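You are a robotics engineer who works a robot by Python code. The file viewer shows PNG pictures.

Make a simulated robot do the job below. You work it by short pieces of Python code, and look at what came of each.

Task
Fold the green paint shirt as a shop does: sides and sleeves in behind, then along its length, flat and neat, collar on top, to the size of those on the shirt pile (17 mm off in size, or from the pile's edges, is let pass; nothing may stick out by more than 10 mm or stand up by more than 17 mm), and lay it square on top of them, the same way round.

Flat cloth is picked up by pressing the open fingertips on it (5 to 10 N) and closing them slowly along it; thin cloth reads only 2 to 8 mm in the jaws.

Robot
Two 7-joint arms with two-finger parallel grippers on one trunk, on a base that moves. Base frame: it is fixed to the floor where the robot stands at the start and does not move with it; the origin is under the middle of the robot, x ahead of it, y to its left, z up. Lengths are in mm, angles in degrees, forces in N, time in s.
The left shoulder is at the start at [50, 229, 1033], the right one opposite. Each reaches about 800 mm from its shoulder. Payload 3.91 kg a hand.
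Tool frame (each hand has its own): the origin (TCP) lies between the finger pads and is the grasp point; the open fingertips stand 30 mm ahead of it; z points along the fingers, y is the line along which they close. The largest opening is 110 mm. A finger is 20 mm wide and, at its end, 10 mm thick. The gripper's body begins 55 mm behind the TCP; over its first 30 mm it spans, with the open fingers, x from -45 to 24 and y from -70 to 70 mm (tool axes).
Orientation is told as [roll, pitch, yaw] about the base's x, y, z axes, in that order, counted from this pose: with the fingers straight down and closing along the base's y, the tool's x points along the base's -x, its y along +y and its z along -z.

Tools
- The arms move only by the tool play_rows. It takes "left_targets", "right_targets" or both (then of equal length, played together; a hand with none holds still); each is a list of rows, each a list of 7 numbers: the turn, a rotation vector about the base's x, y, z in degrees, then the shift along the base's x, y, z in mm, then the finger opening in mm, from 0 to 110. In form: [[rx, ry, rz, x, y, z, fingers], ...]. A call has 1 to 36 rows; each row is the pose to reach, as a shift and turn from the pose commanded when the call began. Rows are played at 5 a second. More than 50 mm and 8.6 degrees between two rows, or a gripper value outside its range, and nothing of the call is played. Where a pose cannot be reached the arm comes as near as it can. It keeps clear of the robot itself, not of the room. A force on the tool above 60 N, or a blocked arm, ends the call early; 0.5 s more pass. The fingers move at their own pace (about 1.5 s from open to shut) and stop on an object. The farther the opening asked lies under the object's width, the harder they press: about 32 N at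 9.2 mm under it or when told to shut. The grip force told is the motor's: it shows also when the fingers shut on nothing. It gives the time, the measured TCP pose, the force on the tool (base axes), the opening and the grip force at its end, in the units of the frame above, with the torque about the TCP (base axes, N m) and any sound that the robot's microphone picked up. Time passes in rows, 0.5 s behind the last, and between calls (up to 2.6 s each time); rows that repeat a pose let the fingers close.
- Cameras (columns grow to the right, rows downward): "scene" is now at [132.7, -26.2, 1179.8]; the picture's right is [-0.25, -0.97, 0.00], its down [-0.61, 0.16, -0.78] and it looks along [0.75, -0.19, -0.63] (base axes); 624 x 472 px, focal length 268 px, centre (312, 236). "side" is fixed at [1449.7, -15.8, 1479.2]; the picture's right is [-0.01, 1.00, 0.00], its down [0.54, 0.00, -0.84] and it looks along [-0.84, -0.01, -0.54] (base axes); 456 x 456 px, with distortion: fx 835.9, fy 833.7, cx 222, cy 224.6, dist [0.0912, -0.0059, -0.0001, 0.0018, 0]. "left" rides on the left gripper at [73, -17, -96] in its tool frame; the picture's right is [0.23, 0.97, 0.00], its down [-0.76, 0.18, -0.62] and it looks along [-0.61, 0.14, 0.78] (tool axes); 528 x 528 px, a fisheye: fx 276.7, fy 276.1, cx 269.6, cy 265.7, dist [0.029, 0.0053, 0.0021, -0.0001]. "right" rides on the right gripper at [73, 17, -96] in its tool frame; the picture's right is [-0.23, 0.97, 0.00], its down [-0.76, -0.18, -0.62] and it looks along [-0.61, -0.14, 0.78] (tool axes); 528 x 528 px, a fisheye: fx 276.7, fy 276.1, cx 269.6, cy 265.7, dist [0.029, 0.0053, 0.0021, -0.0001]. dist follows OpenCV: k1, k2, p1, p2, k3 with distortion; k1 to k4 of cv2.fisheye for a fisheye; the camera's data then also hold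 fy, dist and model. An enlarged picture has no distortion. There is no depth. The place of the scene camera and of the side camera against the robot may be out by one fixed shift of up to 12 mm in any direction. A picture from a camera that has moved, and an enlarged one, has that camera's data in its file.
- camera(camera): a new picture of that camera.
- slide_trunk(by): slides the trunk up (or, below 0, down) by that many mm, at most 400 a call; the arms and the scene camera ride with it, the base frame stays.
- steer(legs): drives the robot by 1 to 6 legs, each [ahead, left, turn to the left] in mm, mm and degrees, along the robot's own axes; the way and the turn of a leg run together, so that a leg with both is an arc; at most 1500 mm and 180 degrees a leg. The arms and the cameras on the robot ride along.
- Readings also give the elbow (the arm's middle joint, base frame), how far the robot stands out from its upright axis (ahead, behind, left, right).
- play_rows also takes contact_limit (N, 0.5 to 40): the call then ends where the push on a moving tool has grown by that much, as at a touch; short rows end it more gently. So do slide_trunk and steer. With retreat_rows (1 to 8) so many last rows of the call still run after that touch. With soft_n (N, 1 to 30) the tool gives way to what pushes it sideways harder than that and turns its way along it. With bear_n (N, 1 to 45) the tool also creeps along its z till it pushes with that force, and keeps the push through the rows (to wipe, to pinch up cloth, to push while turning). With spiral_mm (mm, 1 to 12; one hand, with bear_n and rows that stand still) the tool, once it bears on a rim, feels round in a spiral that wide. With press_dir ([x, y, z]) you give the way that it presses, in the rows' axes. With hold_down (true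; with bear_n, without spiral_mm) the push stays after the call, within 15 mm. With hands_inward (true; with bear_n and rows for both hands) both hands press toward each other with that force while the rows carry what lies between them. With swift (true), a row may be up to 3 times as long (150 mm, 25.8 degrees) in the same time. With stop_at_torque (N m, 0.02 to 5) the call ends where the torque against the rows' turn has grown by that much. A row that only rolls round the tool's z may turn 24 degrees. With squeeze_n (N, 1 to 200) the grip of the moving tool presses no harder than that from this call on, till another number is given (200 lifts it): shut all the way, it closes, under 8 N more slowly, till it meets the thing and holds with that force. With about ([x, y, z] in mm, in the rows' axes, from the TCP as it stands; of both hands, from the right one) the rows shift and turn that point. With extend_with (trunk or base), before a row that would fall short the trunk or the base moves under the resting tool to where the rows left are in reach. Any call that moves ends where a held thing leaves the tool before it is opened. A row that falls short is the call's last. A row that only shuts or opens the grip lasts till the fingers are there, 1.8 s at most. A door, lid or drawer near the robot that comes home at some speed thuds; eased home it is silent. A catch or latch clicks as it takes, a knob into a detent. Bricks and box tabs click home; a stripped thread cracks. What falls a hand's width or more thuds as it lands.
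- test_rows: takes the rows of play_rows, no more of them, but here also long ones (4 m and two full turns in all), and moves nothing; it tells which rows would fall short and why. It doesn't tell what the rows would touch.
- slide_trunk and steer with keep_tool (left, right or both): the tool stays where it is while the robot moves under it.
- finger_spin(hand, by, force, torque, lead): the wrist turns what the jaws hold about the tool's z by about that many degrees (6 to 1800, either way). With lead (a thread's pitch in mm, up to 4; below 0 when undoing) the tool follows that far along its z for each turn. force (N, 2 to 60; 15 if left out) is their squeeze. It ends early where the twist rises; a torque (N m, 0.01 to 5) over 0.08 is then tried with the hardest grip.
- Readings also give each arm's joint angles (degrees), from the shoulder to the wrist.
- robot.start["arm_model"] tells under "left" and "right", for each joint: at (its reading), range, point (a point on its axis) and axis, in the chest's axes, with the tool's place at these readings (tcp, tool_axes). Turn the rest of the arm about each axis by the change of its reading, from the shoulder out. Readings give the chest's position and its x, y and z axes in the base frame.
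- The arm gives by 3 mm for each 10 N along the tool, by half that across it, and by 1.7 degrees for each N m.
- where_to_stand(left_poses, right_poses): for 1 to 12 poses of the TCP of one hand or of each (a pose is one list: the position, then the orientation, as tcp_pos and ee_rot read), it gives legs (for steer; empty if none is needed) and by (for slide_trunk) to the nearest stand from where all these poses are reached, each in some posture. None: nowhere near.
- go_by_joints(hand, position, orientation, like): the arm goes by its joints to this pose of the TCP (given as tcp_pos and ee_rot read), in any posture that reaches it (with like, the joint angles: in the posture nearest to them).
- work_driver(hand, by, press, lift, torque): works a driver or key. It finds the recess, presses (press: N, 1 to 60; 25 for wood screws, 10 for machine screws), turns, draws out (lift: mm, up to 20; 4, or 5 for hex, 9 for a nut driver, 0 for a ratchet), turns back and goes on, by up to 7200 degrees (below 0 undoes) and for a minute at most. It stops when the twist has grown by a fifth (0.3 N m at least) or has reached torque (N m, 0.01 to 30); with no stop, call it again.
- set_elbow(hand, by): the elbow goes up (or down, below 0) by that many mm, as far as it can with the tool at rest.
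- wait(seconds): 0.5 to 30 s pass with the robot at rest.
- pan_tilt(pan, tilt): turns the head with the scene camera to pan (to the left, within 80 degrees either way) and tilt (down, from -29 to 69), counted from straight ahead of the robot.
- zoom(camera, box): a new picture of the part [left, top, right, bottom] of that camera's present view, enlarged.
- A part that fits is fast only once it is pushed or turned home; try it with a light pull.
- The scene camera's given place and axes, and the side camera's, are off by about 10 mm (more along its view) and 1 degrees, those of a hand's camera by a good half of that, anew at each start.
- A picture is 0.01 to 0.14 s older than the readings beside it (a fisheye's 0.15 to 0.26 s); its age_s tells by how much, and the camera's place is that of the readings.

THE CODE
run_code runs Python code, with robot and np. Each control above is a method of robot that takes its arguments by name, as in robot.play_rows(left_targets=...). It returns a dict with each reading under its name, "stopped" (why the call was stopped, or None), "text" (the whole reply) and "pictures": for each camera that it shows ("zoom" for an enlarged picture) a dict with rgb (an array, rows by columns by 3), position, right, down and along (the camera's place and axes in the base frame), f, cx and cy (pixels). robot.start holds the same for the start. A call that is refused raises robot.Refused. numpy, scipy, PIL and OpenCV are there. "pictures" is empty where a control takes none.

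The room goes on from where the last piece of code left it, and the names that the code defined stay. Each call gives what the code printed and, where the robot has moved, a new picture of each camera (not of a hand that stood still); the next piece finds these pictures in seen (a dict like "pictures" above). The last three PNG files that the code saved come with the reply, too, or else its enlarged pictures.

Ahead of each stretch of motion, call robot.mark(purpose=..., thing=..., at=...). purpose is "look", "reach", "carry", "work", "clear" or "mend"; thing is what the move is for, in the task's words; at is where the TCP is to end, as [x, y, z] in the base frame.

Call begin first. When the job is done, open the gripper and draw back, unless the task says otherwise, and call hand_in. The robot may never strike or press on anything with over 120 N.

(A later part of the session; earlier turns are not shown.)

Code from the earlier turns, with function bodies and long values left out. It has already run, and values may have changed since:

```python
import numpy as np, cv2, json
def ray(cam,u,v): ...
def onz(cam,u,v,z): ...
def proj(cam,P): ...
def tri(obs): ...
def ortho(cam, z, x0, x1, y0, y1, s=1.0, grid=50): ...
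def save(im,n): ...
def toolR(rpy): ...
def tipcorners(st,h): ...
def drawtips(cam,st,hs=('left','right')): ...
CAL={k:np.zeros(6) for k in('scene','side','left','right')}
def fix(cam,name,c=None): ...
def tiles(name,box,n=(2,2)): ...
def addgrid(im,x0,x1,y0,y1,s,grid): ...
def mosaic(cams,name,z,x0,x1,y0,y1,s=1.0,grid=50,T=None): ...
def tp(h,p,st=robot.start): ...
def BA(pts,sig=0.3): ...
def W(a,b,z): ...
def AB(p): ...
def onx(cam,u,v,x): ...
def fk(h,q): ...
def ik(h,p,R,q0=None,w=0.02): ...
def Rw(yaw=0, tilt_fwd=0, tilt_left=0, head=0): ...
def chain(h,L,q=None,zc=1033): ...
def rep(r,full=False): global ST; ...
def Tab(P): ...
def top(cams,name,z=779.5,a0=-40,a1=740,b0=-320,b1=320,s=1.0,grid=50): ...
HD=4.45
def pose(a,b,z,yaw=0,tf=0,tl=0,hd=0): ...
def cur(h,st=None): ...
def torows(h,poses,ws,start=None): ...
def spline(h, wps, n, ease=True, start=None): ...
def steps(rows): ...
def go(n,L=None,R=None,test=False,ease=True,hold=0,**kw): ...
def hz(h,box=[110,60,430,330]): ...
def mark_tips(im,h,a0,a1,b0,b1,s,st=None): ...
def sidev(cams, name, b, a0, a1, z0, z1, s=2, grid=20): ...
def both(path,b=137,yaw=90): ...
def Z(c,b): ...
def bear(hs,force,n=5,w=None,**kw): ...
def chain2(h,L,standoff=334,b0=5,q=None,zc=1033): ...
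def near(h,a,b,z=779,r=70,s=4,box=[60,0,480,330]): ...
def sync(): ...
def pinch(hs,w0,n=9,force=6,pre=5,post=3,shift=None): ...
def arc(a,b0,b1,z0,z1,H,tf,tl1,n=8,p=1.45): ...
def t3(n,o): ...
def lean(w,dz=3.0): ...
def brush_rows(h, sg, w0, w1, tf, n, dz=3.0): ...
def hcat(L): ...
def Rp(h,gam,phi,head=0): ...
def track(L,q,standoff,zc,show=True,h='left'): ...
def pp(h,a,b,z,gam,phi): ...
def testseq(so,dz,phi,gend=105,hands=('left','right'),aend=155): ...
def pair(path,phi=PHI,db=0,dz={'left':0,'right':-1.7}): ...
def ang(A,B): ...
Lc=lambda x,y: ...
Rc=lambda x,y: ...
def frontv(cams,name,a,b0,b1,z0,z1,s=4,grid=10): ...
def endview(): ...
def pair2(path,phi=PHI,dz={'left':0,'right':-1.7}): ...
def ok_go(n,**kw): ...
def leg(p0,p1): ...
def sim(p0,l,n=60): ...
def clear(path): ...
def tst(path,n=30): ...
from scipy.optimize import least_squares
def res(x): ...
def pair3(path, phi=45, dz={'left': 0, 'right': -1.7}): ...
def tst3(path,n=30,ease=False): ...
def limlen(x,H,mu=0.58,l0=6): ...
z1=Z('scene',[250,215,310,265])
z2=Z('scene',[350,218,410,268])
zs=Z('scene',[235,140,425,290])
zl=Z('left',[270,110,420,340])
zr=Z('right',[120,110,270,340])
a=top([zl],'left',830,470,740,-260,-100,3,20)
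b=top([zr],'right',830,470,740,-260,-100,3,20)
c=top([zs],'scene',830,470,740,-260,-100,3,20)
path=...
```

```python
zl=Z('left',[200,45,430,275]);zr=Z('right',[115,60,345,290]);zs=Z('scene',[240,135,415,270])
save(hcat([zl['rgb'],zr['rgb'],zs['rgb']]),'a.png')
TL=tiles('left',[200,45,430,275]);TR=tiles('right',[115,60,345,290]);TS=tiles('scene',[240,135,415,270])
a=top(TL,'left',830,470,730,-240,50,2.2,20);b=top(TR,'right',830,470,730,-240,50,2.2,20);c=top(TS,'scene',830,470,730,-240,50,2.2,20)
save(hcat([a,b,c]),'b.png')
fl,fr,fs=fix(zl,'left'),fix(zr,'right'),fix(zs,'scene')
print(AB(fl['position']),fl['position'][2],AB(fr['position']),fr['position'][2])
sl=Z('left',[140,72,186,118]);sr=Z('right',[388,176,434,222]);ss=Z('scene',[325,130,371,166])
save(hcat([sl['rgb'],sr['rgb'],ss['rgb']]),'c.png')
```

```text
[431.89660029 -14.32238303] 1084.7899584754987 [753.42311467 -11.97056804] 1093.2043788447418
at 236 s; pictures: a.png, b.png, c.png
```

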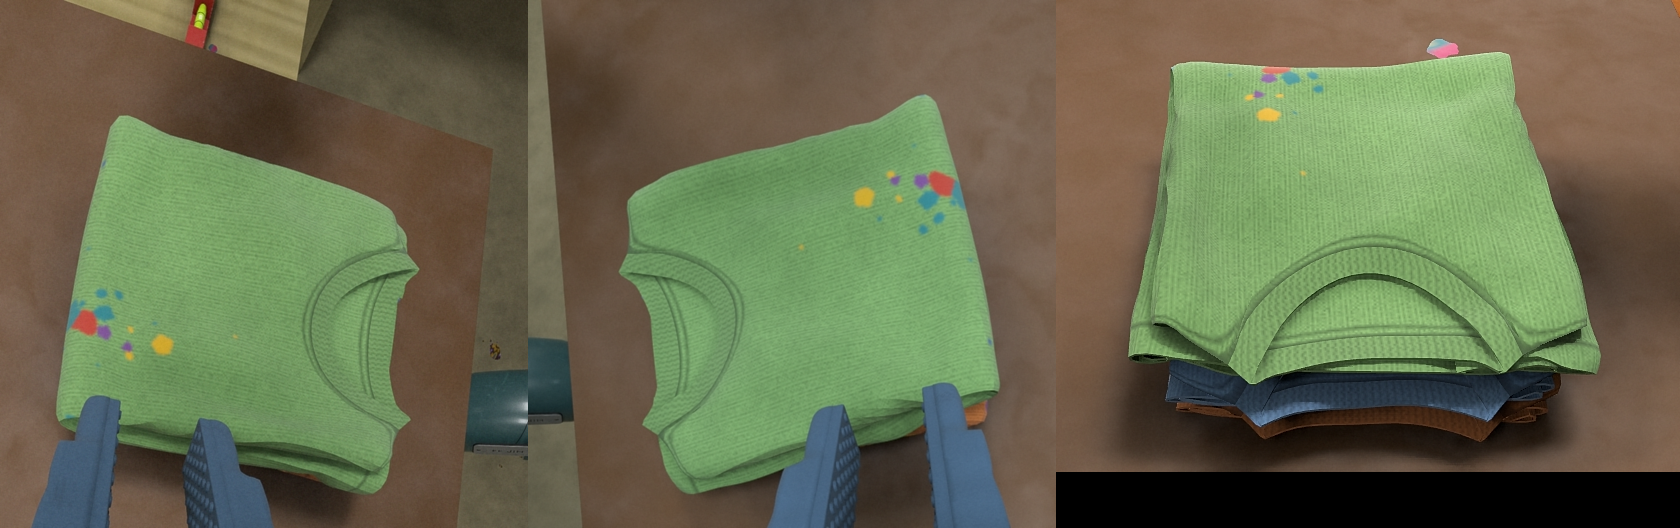

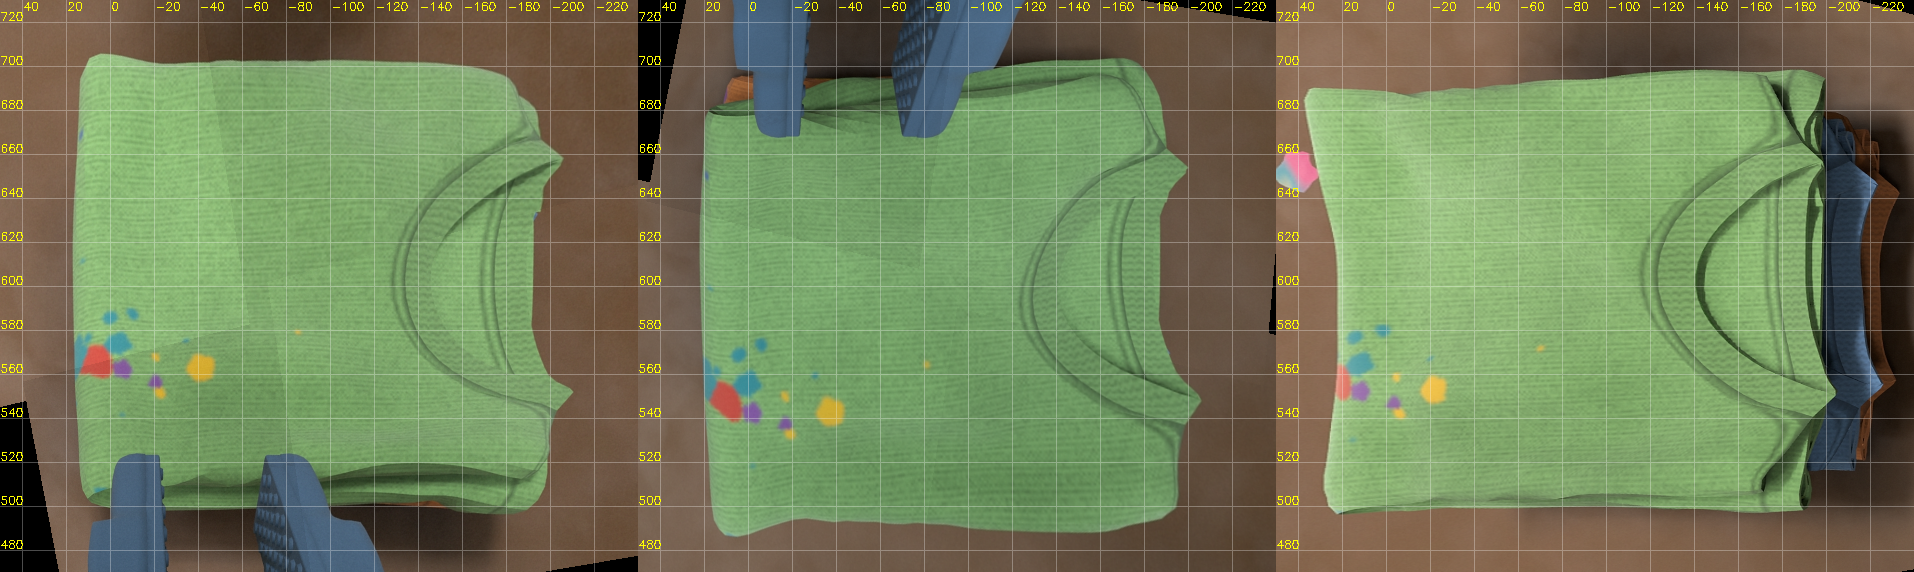

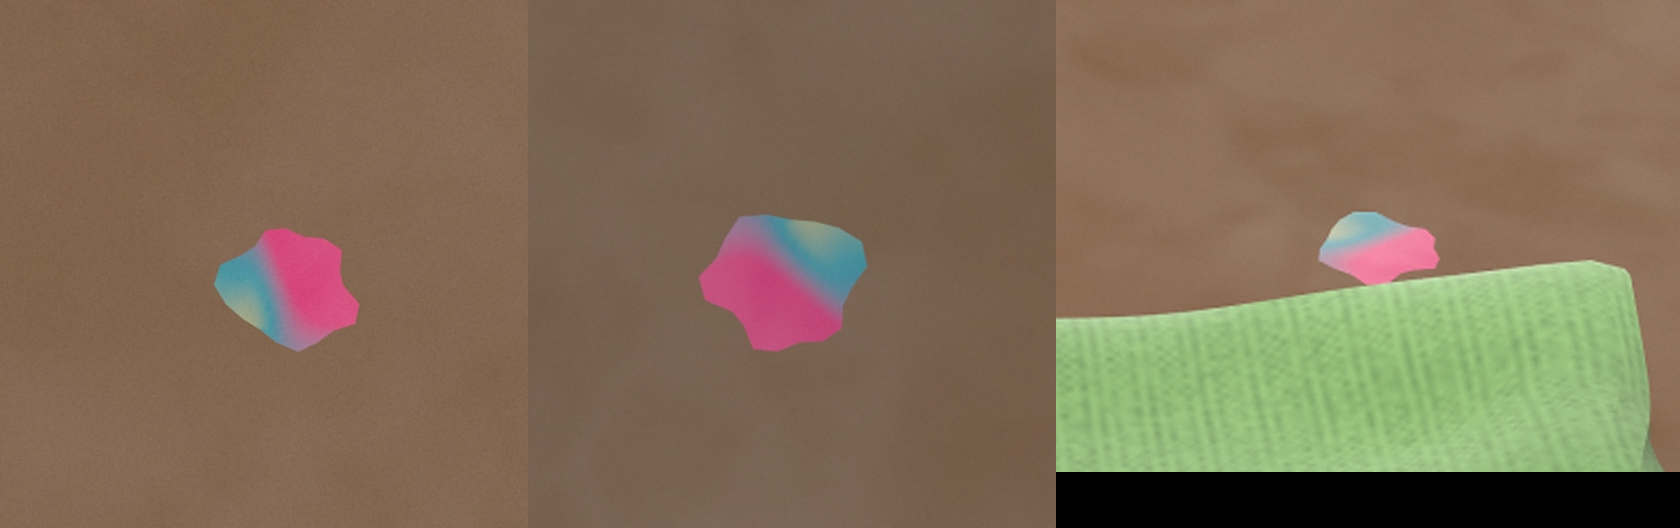

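```python
feat={'spot':[(sl,290,289),(sr,785-528,279),(ss,1379-1056,247)],
 'yel':[(zl,162.5,344.5),(zr,864-528,197.5),(zs,1268-1056,115)],
 'tiny':[(zl,235,337),(zr,801.5-528,247.5),(zs,1303.5-1056,173)],
 'purp':[(zl,127,347),(zr,895-528,180),(zs,1258.5-1056,94.5)],
 'teal':[(zl,119,295.5),(zr,923-528,230),(zs,1318-1056,89)],
 'tipR':[(zl,419,269),(zr,642-528,421),(zs,1507-1056,373)],
 'tipL':[(zl,410,419),(zr,619-528,272),(zs,1252-1056,385)]}
names=['left','right','scene']
def ba(feat,zfix={'spot':777.5},wts=(1.,1.,1.)):
    keys=list(feat);P0=np.array([tri([(fix(c,n),u,v) for (c,u,v),n in zip(feat[k],names) if c is not None])[0] for k in keys])
    def res(x):
        cs={n:CAL[n]+x[6*i:6*i+6] for i,n in enumerate(names)};P=x[18:].reshape(-1,3);o=[]
        for k,p in zip(keys,P):
            for (c,u,v),n in zip(feat[k],names):
                if c is None: continue
                oo,d=ray(fix(c,n,cs[n]),u,v);q=p-oo;o+=list((q-d*(q@d))/0.5)
            if k in zfix:o.append((p[2]-zfix[k])/0.3)
        for i in range(3): o+=list(x[6*i:6*i+3]/3)+list(x[6*i+3:6*i+6]/0.5)
        return np.array(o)
    s=least_squares(res,np.r_[np.zeros(18),P0.ravel()])
    for k,p in zip(keys,s.x[18:].reshape(-1,3)):print(k,AB(p).round(1),p[2].round(1))
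    print(s.x[:18].reshape(3,6).round(2),'rms',np.sqrt((res(s.x)**2).mean()))
    return {n:CAL[n]+s.x[6*i:6*i+6] for i,n in enumerate(names)}
C=ba(feat)
for n in names: CAL[n+'1']=C[n]
def gray(cams,n,z,box,s): 
    im=top(cams,n,z,*box,s,10000).astype(np.float32);return im[...,1]
def sweep(A,na,B,nb,box=(490,710,-215,25),zs_=np.arange(815,862,1.0),s=2.0,win=25):
    sc=[]
    for z in zs_:
        a=gray(A,na,z,box,s);b=gray(B,nb,z,box,s)
        a=cv2.GaussianBlur(a,(0,0),0.8)-cv2.GaussianBlur(a,(0,0),4);b=cv2.GaussianBlur(b,(0,0),0.8)-cv2.GaussianBlur(b,(0,0),4)
        f=lambda x:cv2.GaussianBlur(x,(0,0),win/2.5)
        sc.append(f(a*b)/np.sqrt(f(a*a)*f(b*b)+1e-6))
    sc=np.array(sc);return zs_[sc.argmax(0)],sc.max(0)
Hm,Q=sweep(TL,'left1',TR,'right1')
np.set_printoptions(linewidth=220)
bs=np.arange(10,-201,-15);print('   b',bs)
for a in np.arange(695,499,-15): print(a,np.array([int(Hm[int((710-a)*2),int((25-b)*2)]) if Q[int((710-a)*2),int((25-b)*2)]>0.35 else 0 for b in bs]))
v=cv2.applyColorMap(np.clip((Hm-815)*255/47,0,255).astype(np.uint8),cv2.COLORMAP_JET)[...,::-1].copy();v[Q<0.3]=0
save(hcat([v,top(TL,'left1',840,490,710,-215,25,2,20),top(TR,'right1',840,490,710,-215,25,2,20)]),'a.png')
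```

```text
spot [667.4 124.3] 777.5
yel [555.5 -39.3] 843.0
tiny [573.4 -81.9] 839.8
purp [549.7 -19.8] 841.9
teal [581.4  -9.4] 837.7
tipR [ 655.9 -201.6] 834.7
tipL [ 552.1 -207.5] 834.3
[[ 0.55  1.29 -1.78 -0.01  0.02 -0.73]
 [-0.44  2.75 -0.93 -0.13 -0.57  0.16]
 [-1.34  0.72  2.88  0.17  0.27  0.19]] rms 0.3980068654552475
   b [  10   -5  -20  -35  -50  -65  -80  -95 -110 -125 -140 -155 -170 -185 -200]
695 [  0 848   0 834 834 834   0   0 841 830 837 828 833 822 824]
680 [838   0 852   0 845   0 853   0 842 840 840   0   0   0 828]
665 [840 849   0   0   0   0 847   0   0 841 841   0 836   0 833]
650 [829 825   0   0   0 845   0 848   0   0   0 835 818 820 833]
635 [831   0 837   0   0   0   0   0   0   0 837 817 829 829 827]
620 [839 837 836 837 837   0   0   0   0 838 837   0 827 836 828]
605 [855 837 836 836 836 836 836 837   0 838 836 840 826 843 825]
590 [839 839 836 836 836 836 836 836 836 836 835   0 826 827 828]
575 [839 840   0   0   0   0   0   0 836 835 834   0 827 828 829]
560 [840 842 842 842 844 823 843   0   0   0 834 834 818   0 830]
545 [841 843 842 842   0   0   0   0   0   0   0   0 836 821 835]
530 [834 845   0   0   0   0   0   0   0   0   0   0   0 842 838]
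515 [834 852   0   0   0   0 852   0   0 852 853 851   0 840 840]
500 [837 852   0 831 832 833   0   0 838 839 842 842   0 835 836]
at 236 s; pictures: a.png
```

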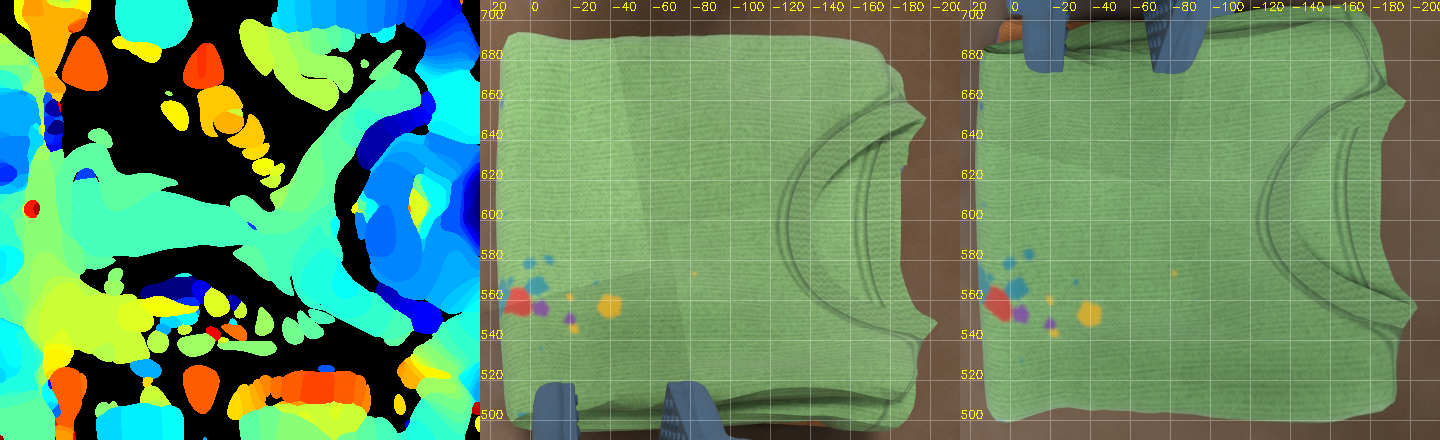

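```python
l1=Z('left',[335,185,420,270]);l2=Z('left',[205,170,300,250]);r1=Z('right',[125,200,215,290]);r2=Z('right',[245,180,340,260])
s1=Z('scene',[252,215,302,262]);s2=Z('scene',[355,215,405,262])
save(np.vstack([hcat([l1['rgb'],l2['rgb'],s1['rgb']]),hcat([r1['rgb'],r2['rgb'],s2['rgb']])]),'a.png')
```

```text
at 236 s; pictures: a.png
```

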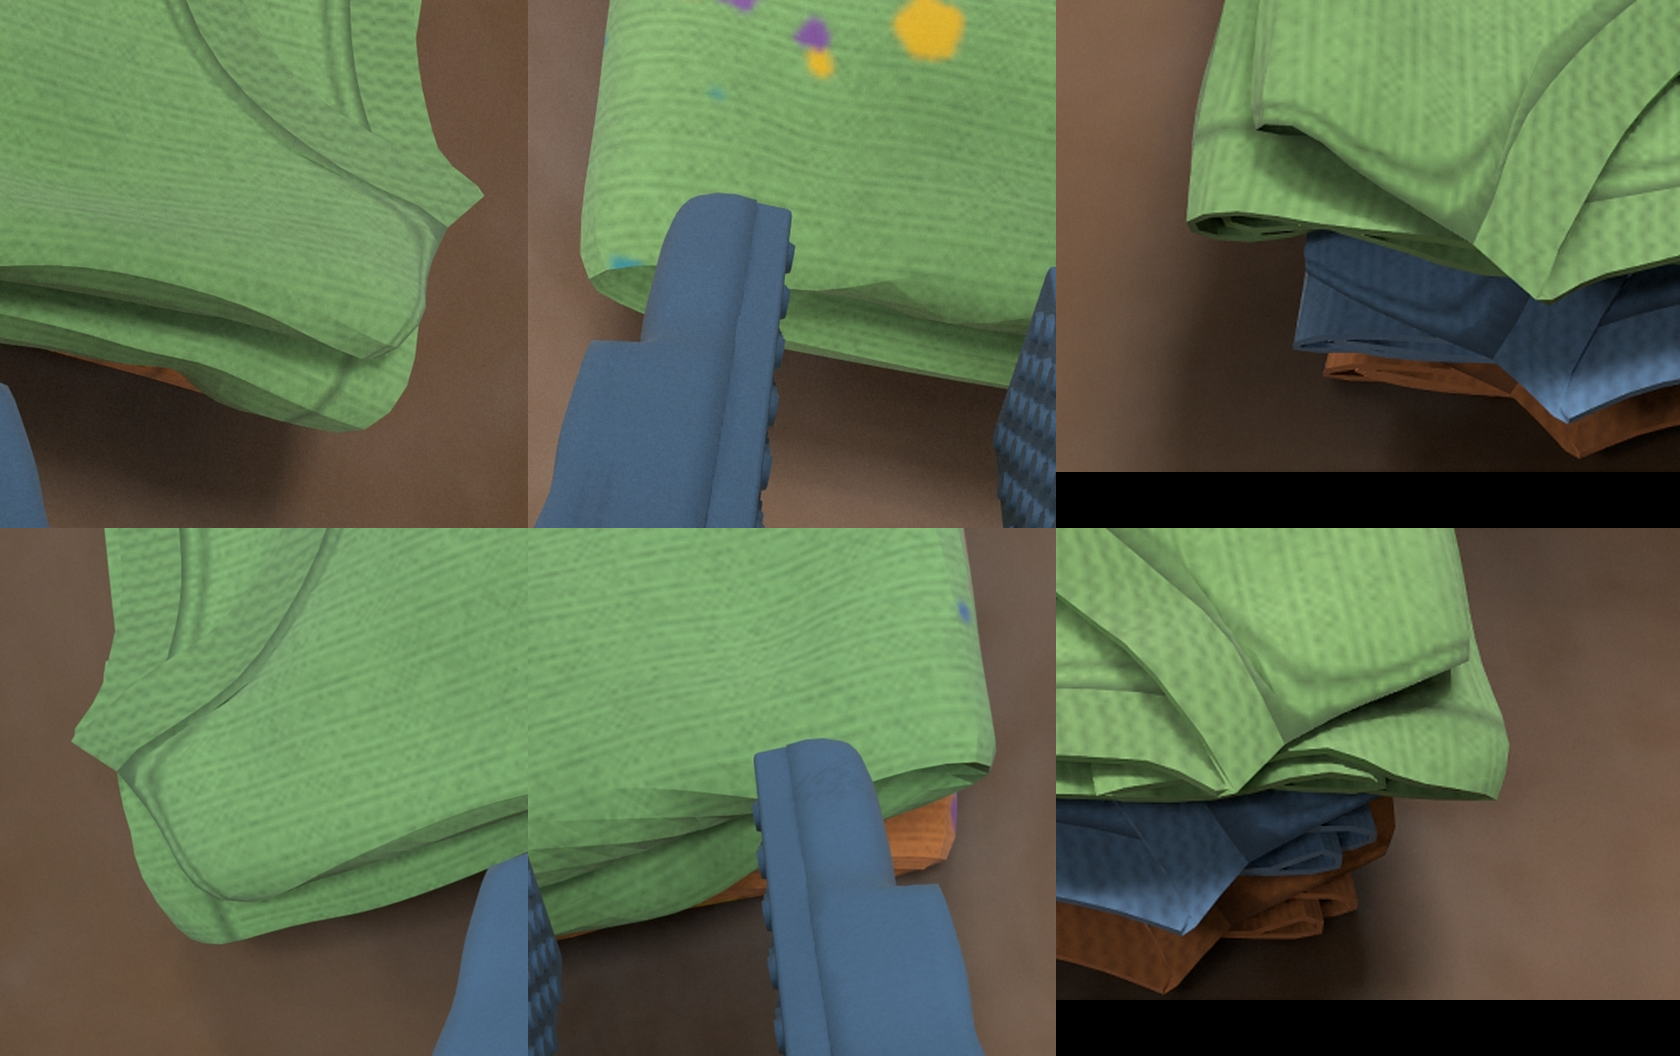

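```python
F=lambda c,n:fix(c,n+'1')
L1,L2,R1,R2,S1,S2=F(l1,'left'),F(l2,'left'),F(r1,'right'),F(r2,'right'),F(s1,'scene'),F(s2,'scene')
fl,fr,fs=F(zl,'left'),F(zr,'right'),F(zs,'scene')
t3('L shoulder corner',[(L1,362,358),(S1,1257-1056,126)])
t3('L hem corner',[(L1,368,426),(S1,1188-1056,220)])
t3('L hem stitch edge',[(L1,315,405),(S1,1196-1056,135)])
t3('R shoulder corner',[(R1,245,900-528),(S2,1469-1056,650-528)])
t3('R hem corner',[(R1,150,895-528),(S2,1497-1056,798-528)])
t3('R hem stitch edge',[(R1,236,940-528),(S2,1503-1056,728-528)])
t3('L nose corner',[(fl,62,423),(fr,927-528,97),(fs,1173-1056,65)])
t3('R nose corner',[(fl,121,117),(fr,997-528,388),(fs,1507-1056,54)])
for z in(805,810,815,820):
    print(z,'blue L hem corner',AB(onz(S1,1294-1056,348,z)).round(1),'blue L shoulder',AB(onz(S1,1305-1056,268,z)).round(1),'blue tipL',AB(onz(S1,1568-1056,421,z)).round(1),'tipR',AB(onz(S2,1185-1056,932-528,z)).round(1),'blue R',AB(onz(S2,1375-1056,815-528,z)).round(1))
for z in(782,788,795):
    print(z,'orange L hem',AB(onz(S1,1324-1056,375,z)).round(1),'orange tipL',AB(onz(S1,1578-1056,457,z)).round(1),'orange R',AB(onz(S2,1393-1056,835-528,z)).round(1),'orange nose R',AB(onz(R2,950-528,855-528,z)).round(1),'orange L edge',AB(onz(L1,150,381,z)).round(1),'orange R edge',AB(onz(R2,600-528,930-528,z)).round(1))
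```

```text
L shoulder corner [ 510.2 -180.1] 841.6 [0.2, 0.2]
L hem corner [ 499.8 -189.7] 831.9 [0.2, 0.2]
L hem stitch edge [ 500.4 -175.9] 835.0 [0.3, 0.3]
R shoulder corner [ 697.  -169.6] 828.7 [0.6, 0.6]
R hem corner [ 693.9 -194.6] 825.5 [2.5, 2.5]
R hem stitch edge [ 703.  -177.8] 819.9 [0.9, 0.9]
L nose corner [500.7   8. ] 839.9 [2.1, 0.9, 2.1]
R nose corner [684.9  11.1] 845.9 [1.7, 1.8, 0.6]
805 blue L hem corner [ 512.5 -192.9] blue L shoulder [ 512.7 -177.4] blue tipL [ 554.6 -206.9] tipR [ 652.3 -204.5] blue R [ 684.7 -182.5]
810 blue L hem corner [ 513.4 -196.7] blue L shoulder [ 513.7 -181.3] blue tipL [ 554.9 -210.4] tipR [ 651.1 -208.1] blue R [ 683.  -186.4]
815 blue L hem corner [ 514.4 -200.4] blue L shoulder [ 514.6 -185.3] blue tipL [ 555.2 -213.9] tipR [ 649.9 -211.7] blue R [ 681.3 -190.3]
820 blue L hem corner [ 515.3 -204.2] blue L shoulder [ 515.6 -189.3] blue tipL [ 555.5 -217.5] tipR [ 648.8 -215.2] blue R [ 679.7 -194.2]
782 orange L hem [ 513.5 -181.2] orange tipL [ 555.  -197.6] orange R [ 694.6 -168.8] orange nose R [686.2   7.8] orange L edge [ 512.7 -167.4] orange R edge [687.  -69.3]
788 orange L hem [ 514.5 -185.6] orange tipL [ 555.3 -201.7] orange R [ 692.5 -173.4] orange nose R [687.5   7.4] orange L edge [ 511.  -164.4] orange R edge [688.4 -68.2]
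795 orange L hem [ 515.7 -190.7] orange tipL [ 555.7 -206.5] orange R [ 690.2 -178.8] orange nose R [689.1   7. ] orange L edge [ 509.2 -160.9] orange R edge [689.9 -66.9]
at 236 s; pictures: none, as the robot has not moved
```

```python
def two(wl,wr):
    # rows: (t,a,b,z,phi,w) for each hand
    out={}
    for h,k,wp in(('left','L',wl),('right','R',wr)):
        out[k]=[(t,(W(a,b,z+(0 if h=='left' else -1.7)),Rp(h,90,ph,HD+90)),w) for t,a,b,z,ph,w in wp]
    return out
kw=two([(0.7,515,-30,875,18,50),(1,519,-30,842,15,50)],[(0.7,675,-30,875,18,50),(1,671,-30,842,15,50)])
robot.mark(purpose='work',thing='green paint shirt',at=[float(x) for x in W(511,-30,860)])
r=ok_go(12,**kw)
if r and not r['stopped']:
    r=bear(['left','right'],5,n=4,w=50,press_dir=[0,0,-1])
```

```text
every row is in reach
left max step (np.float64(12.9), np.float64(4.1))
right max step (np.float64(12.7), np.float64(4.1))
stopped None | base [1102.0, -673.1, 94.9] chest z 1033.8 clock 238.5
  left tip ab [519.1 -29.7] z 841.5 rot [0.0, 15.1, -175.4] F [0.1, -0.5, 0.4] w 49.9 g 0.1 q [73, 22, -58, 79, -102, 99, -39]
  right tip ab [671.2 -29.6] z 840.1 rot [0.0, 15.2, 4.6] F [-0.2, 0.0, 0.8] w 50.3 g 0.1 q [72, 24, -58, 80, -101, 98, -39]
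["left joints allow a turn about the tool's z of: [130.0, -210.0]", "right joints allow a turn about the tool's z of: [210.0, -130.0]"]
stopped None | base [1102.0, -673.1, 94.9] chest z 1033.8 clock 239.8
  left tip ab [519.  -30.1] z 833.8 rot [0.0, 15.1, -175.4] F [-0.2, -0.5, 0.8] w 49.9 g 0.1 q [72, 22, -59, 80, -102, 98, -39]
  right tip ab [670.9 -29.8] z 834.8 rot [0.0, 15.2, 4.6] F [-0.2, 0.0, 1.0] w 50.3 g 0.2 q [72, 24, -59, 80, -101, 98, -39]
at 240 s; pictures: scene, right, left, side
```

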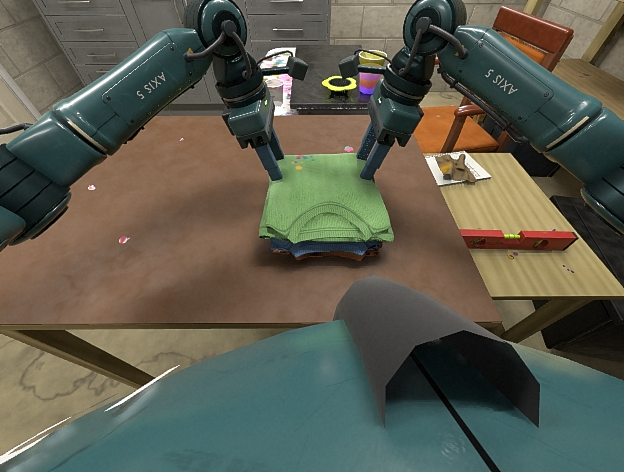

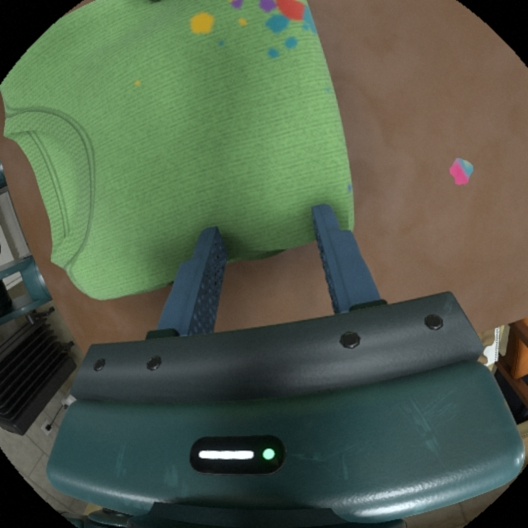

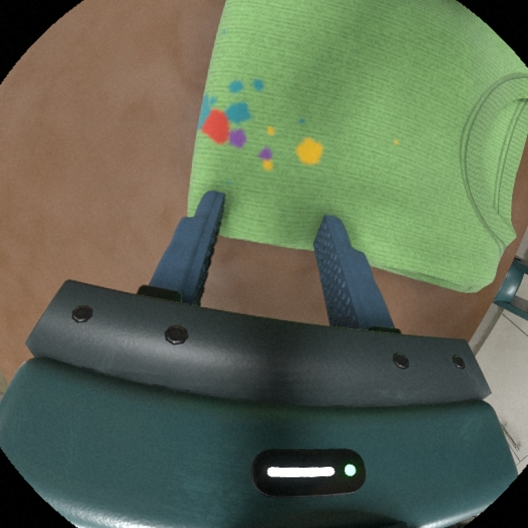

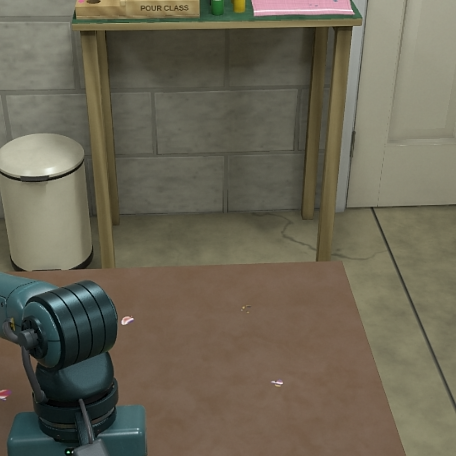

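```python
r=bear(['left','right'],5,n=8,w=50,press_dir=[0,0,-1])
save(hcat([Z('scene',[240,135,415,270])['rgb'],Z('left',[170,150,400,300])['rgb'],Z('right',[150,160,380,310])['rgb']]),'a.png')
```

```text
stopped None | base [1102.0, -673.1, 94.9] chest z 1033.8 clock 241.7
  left tip ab [519.1 -30.4] z 828.3 rot [-0.1, 15.2, -175.4] F [-0.2, 0.0, 3.5] w 49.9 g 0.0 q [72, 22, -59, 80, -102, 97, -39]
  right tip ab [671.2 -30.1] z 828.9 rot [0.0, 15.2, 4.6] F [-0.2, 0.3, 2.7] w 50.3 g 0.0 q [71, 24, -59, 80, -102, 97, -40]
at 242 s; pictures: scene, right, left, side, a.png
```

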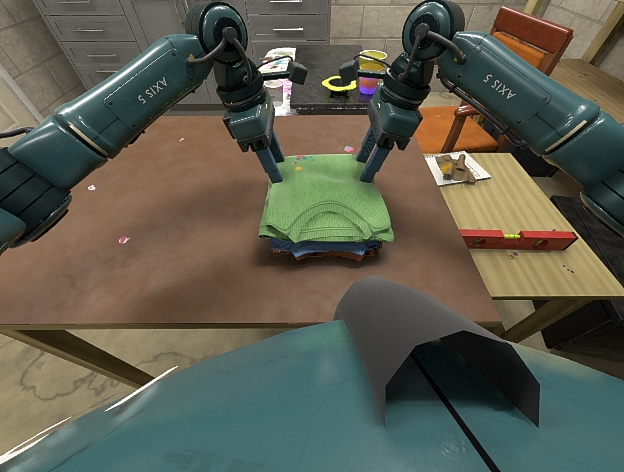

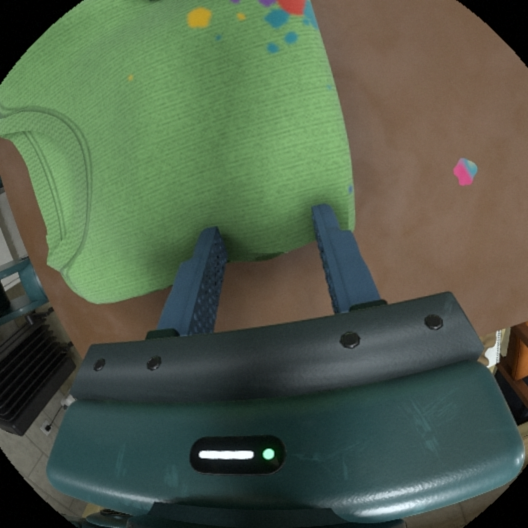

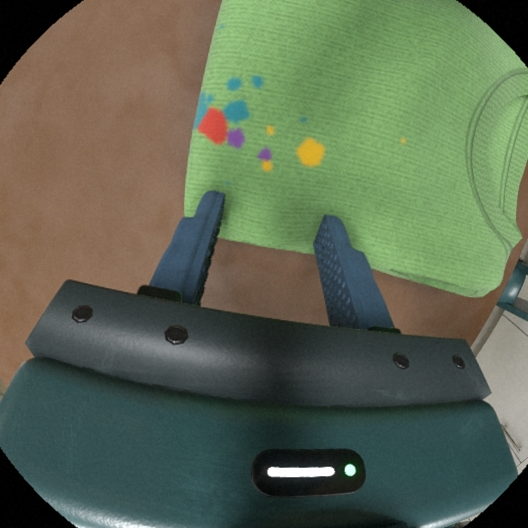

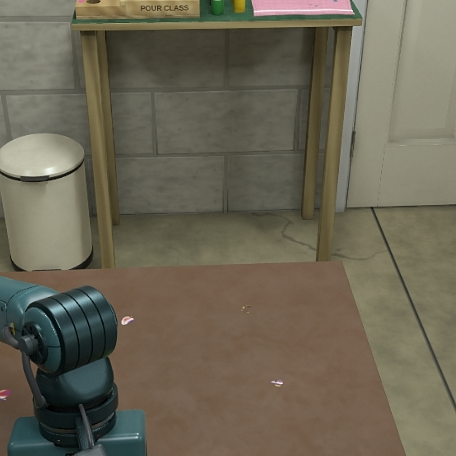

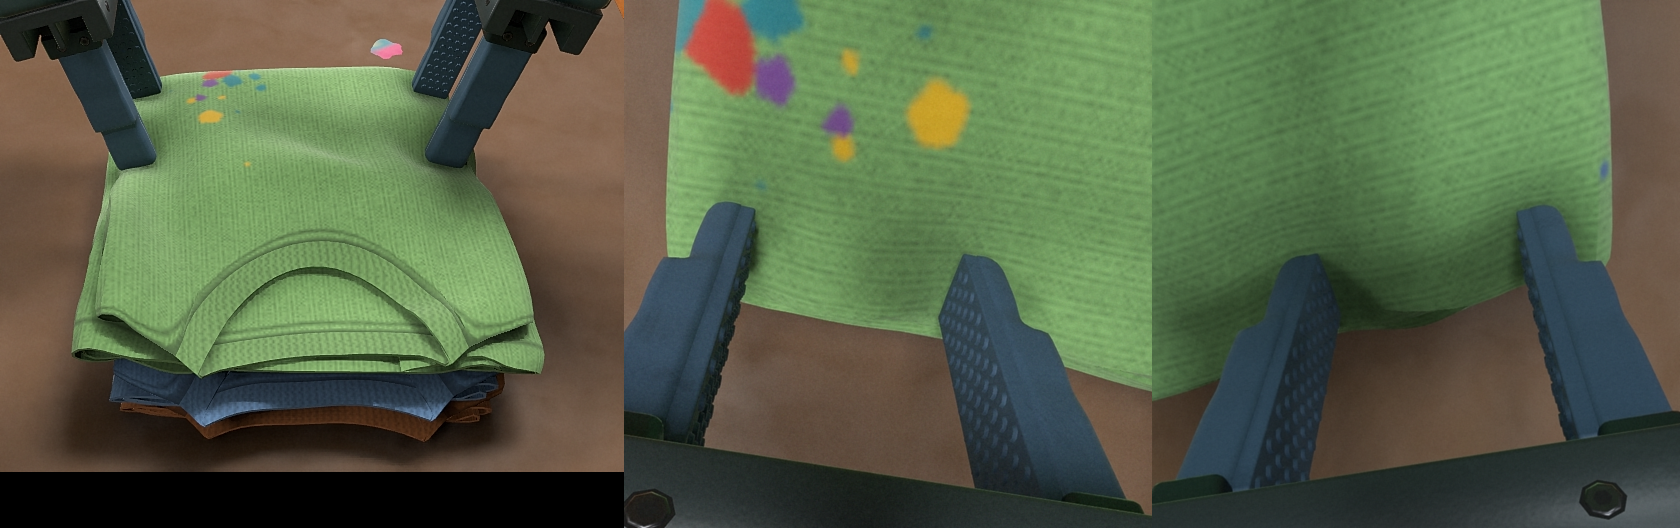

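```python
kw=two([(0.3,518,-32,866,15,50),(0.6,520,-80,882,15,48),(1,521,-133,872,15,45)],[(0.3,672,-32,866,15,50),(0.6,677,-80,882,15,48),(1,679,-133,872,15,45)])
r=ok_go(11,**kw)
zs=Z('scene',[240,135,415,270])
TL=tiles('left',[100,0,420,300]);TR=tiles('right',[110,0,430,300])
a=top(TL,'left1',835,470,730,-240,50,2.2,20);b=top(TR,'right1',835,470,730,-240,50,2.2,20);c=top([zs],'scene1',835,470,730,-240,50,2.2,20)
save(hcat([a,b,c]),'b.png');save(zs['rgb'],'a.png')
```

```text
every row is in reach
left max step (np.float64(24.3), np.float64(0.1))
right max step (np.float64(24.4), np.float64(0.1))
stopped None | base [1102.0, -673.1, 94.9] chest z 1034.8 clock 244.4
  left tip ab [ 520.9 -132.7] z 870.3 rot [-0.1, 14.6, -175.8] F [0.0, -0.2, 0.3] w 47.2 g 0.0 q [73, 31, -59, 106, -94, 101, -20]
  right tip ab [ 678.5 -132.5] z 868.5 rot [0.2, 14.9, 4.5] F [-0.5, -0.1, 0.7] w 44.5 g 0.0 q [73, 35, -60, 108, -92, 99, -21]
["left joints allow a turn about the tool's z of: [150.0, -190.0]", "right joints allow a turn about the tool's z of: [190.0, -150.0]"]
at 244 s; pictures: scene, right, left, side, b.png, a.png
```

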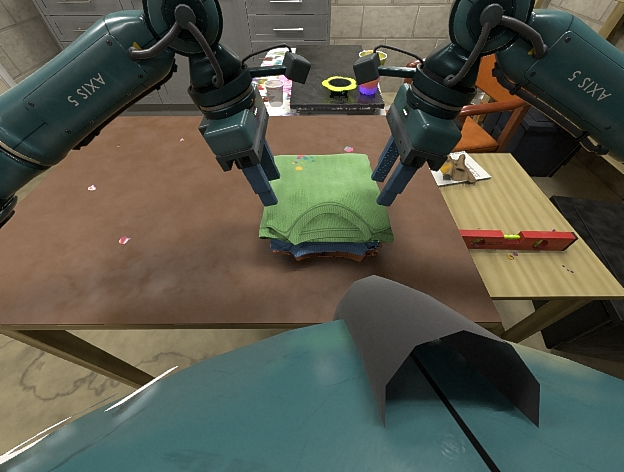

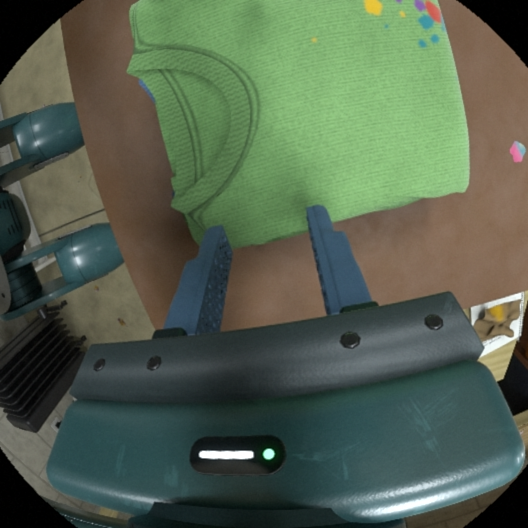

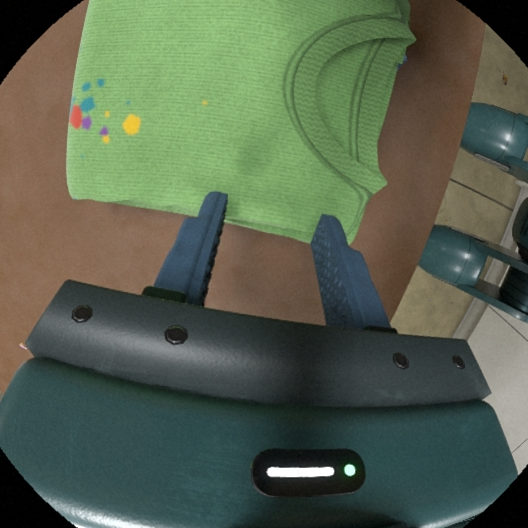

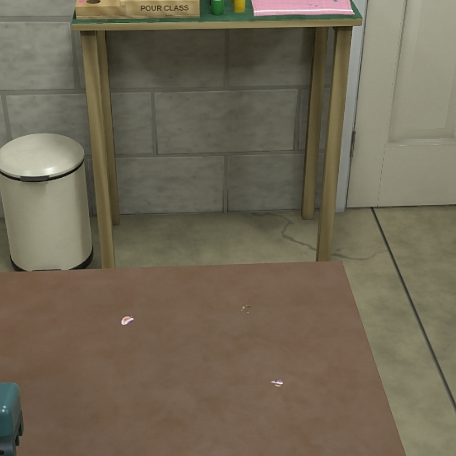

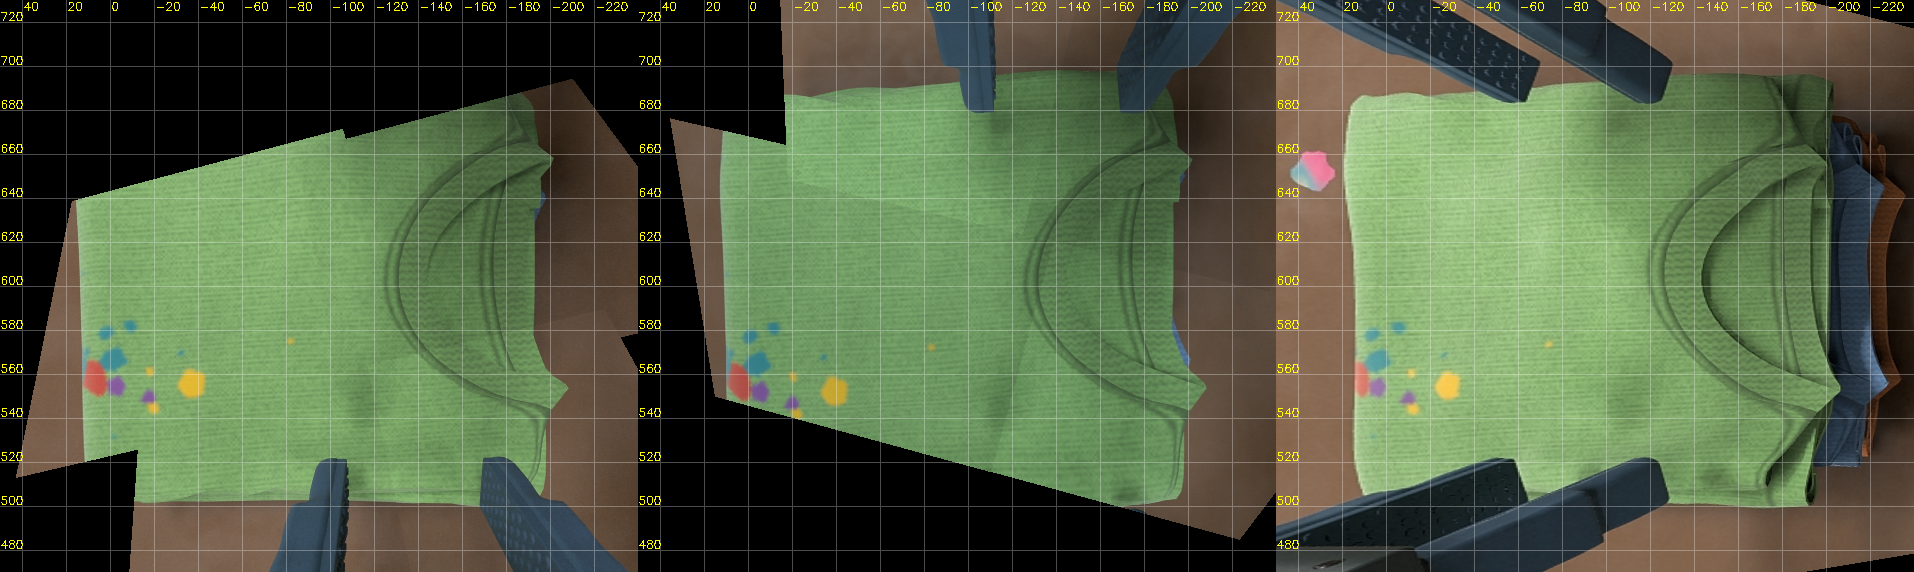

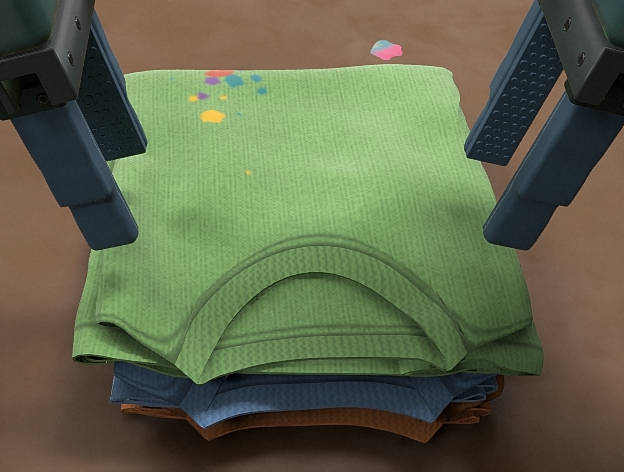

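```python
kw=two([(0.5,519,-133,838,15,45),(1,519,-133,827.5,15,45)],[(0.5,679,-133,838,15,45),(1,679,-133,828.5,15,45)])
r=ok_go(10,hold=3,**kw)
```

```text
every row is in reach
left max step (np.float64(8.1), np.float64(0.0))
right max step (np.float64(8.1), np.float64(0.0))
stopped None | base [1102.0, -673.1, 94.9] chest z 1034.8 clock 247.5
  left tip ab [ 518.7 -132.8] z 827.5 rot [0.0, 14.9, -175.8] F [-0.1, -0.5, 5.0] w 42.9 g 0.6 q [68, 33, -62, 107, -98, 96, -22]
  right tip ab [ 678.5 -132.7] z 827.0 rot [0.3, 15.0, 4.6] F [-0.1, 0.4, 4.4] w 44.1 g 0.1 q [69, 36, -63, 108, -96, 94, -23]
["left joints allow a turn about the tool's z of: [150.0, -200.0]", "right joints allow a turn about the tool's z of: [200.0, -150.0]"]
at 248 s; pictures: scene, right, left, side
```

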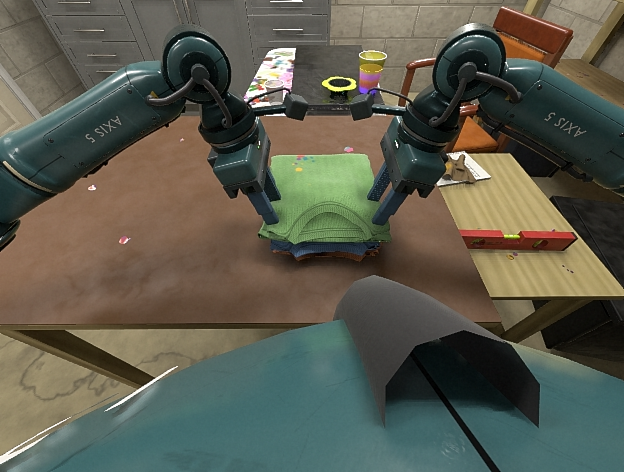

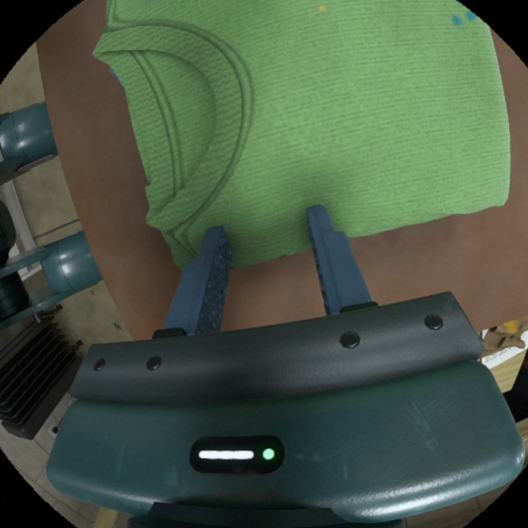

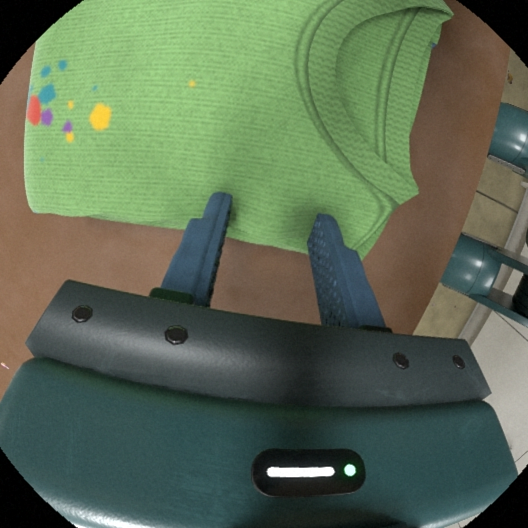

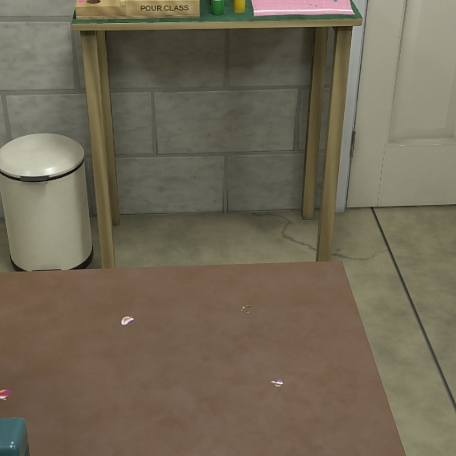

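```python
kw=two([(0.45,516,-134,862,14,43),(0.75,490,-138,868,10,43),(1,472,-142,852,6,43)],[(0.45,682,-134,862,14,44),(0.75,710,-138,868,10,44),(1,730,-142,852,6,44)])
r=ok_go(10,**kw)
zs=Z('scene',[240,135,415,270])
TL=tiles('left',[40,0,460,260],(3,2));TR=tiles('right',[70,0,490,260],(3,2))
a=top(TL,'left1',830,470,730,-240,50,2.2,20);b=top(TR,'right1',830,470,730,-240,50,2.2,20);c=top([zs],'scene1',830,470,730,-240,50,2.2,20)
save(hcat([a,b,c]),'b.png');save(zs['rgb'],'a.png')
for n in('left','right'):
    c_=fix(seen[n] if False else r['pictures'][n],n+'1');print(n,AB(c_['position']),c_['position'][2])
```

```text
every row is in reach
left max step (np.float64(11.7), np.float64(1.7))
right max step (np.float64(12.7), np.float64(1.7))
stopped None | base [1102.0, -673.1, 94.9] chest z 1033.7 clock 251.4
  left tip ab [ 471.7 -141.7] z 850.1 rot [0.0, 6.1, -175.8] F [-0.1, -0.2, 0.4] w 41.3 g 0.0 q [78, 38, -69, 110, -92, 100, -21]
  right tip ab [ 730. -142.] z 849.2 rot [0.0, 6.1, 4.5] F [-0.4, -0.1, 0.9] w 44.5 g 0.0 q [76, 41, -67, 111, -92, 101, -22]
["left joints allow a turn about the tool's z of: [150.0, -190.0]", "right joints allow a turn about the tool's z of: [190.0, -150.0]"]
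Traceback (most recent call last):
  File "code109", line 8, in <module>
    c_=fix(seen[n] if False else r['pictures'][n],n+'1');print(n,AB(c_['position']),c_['position'][2])
                                 ~~~~~~~~~~~~~^^^
KeyError: 'left'
at 251 s; pictures: scene, right, left, side, b.png, a.png
```

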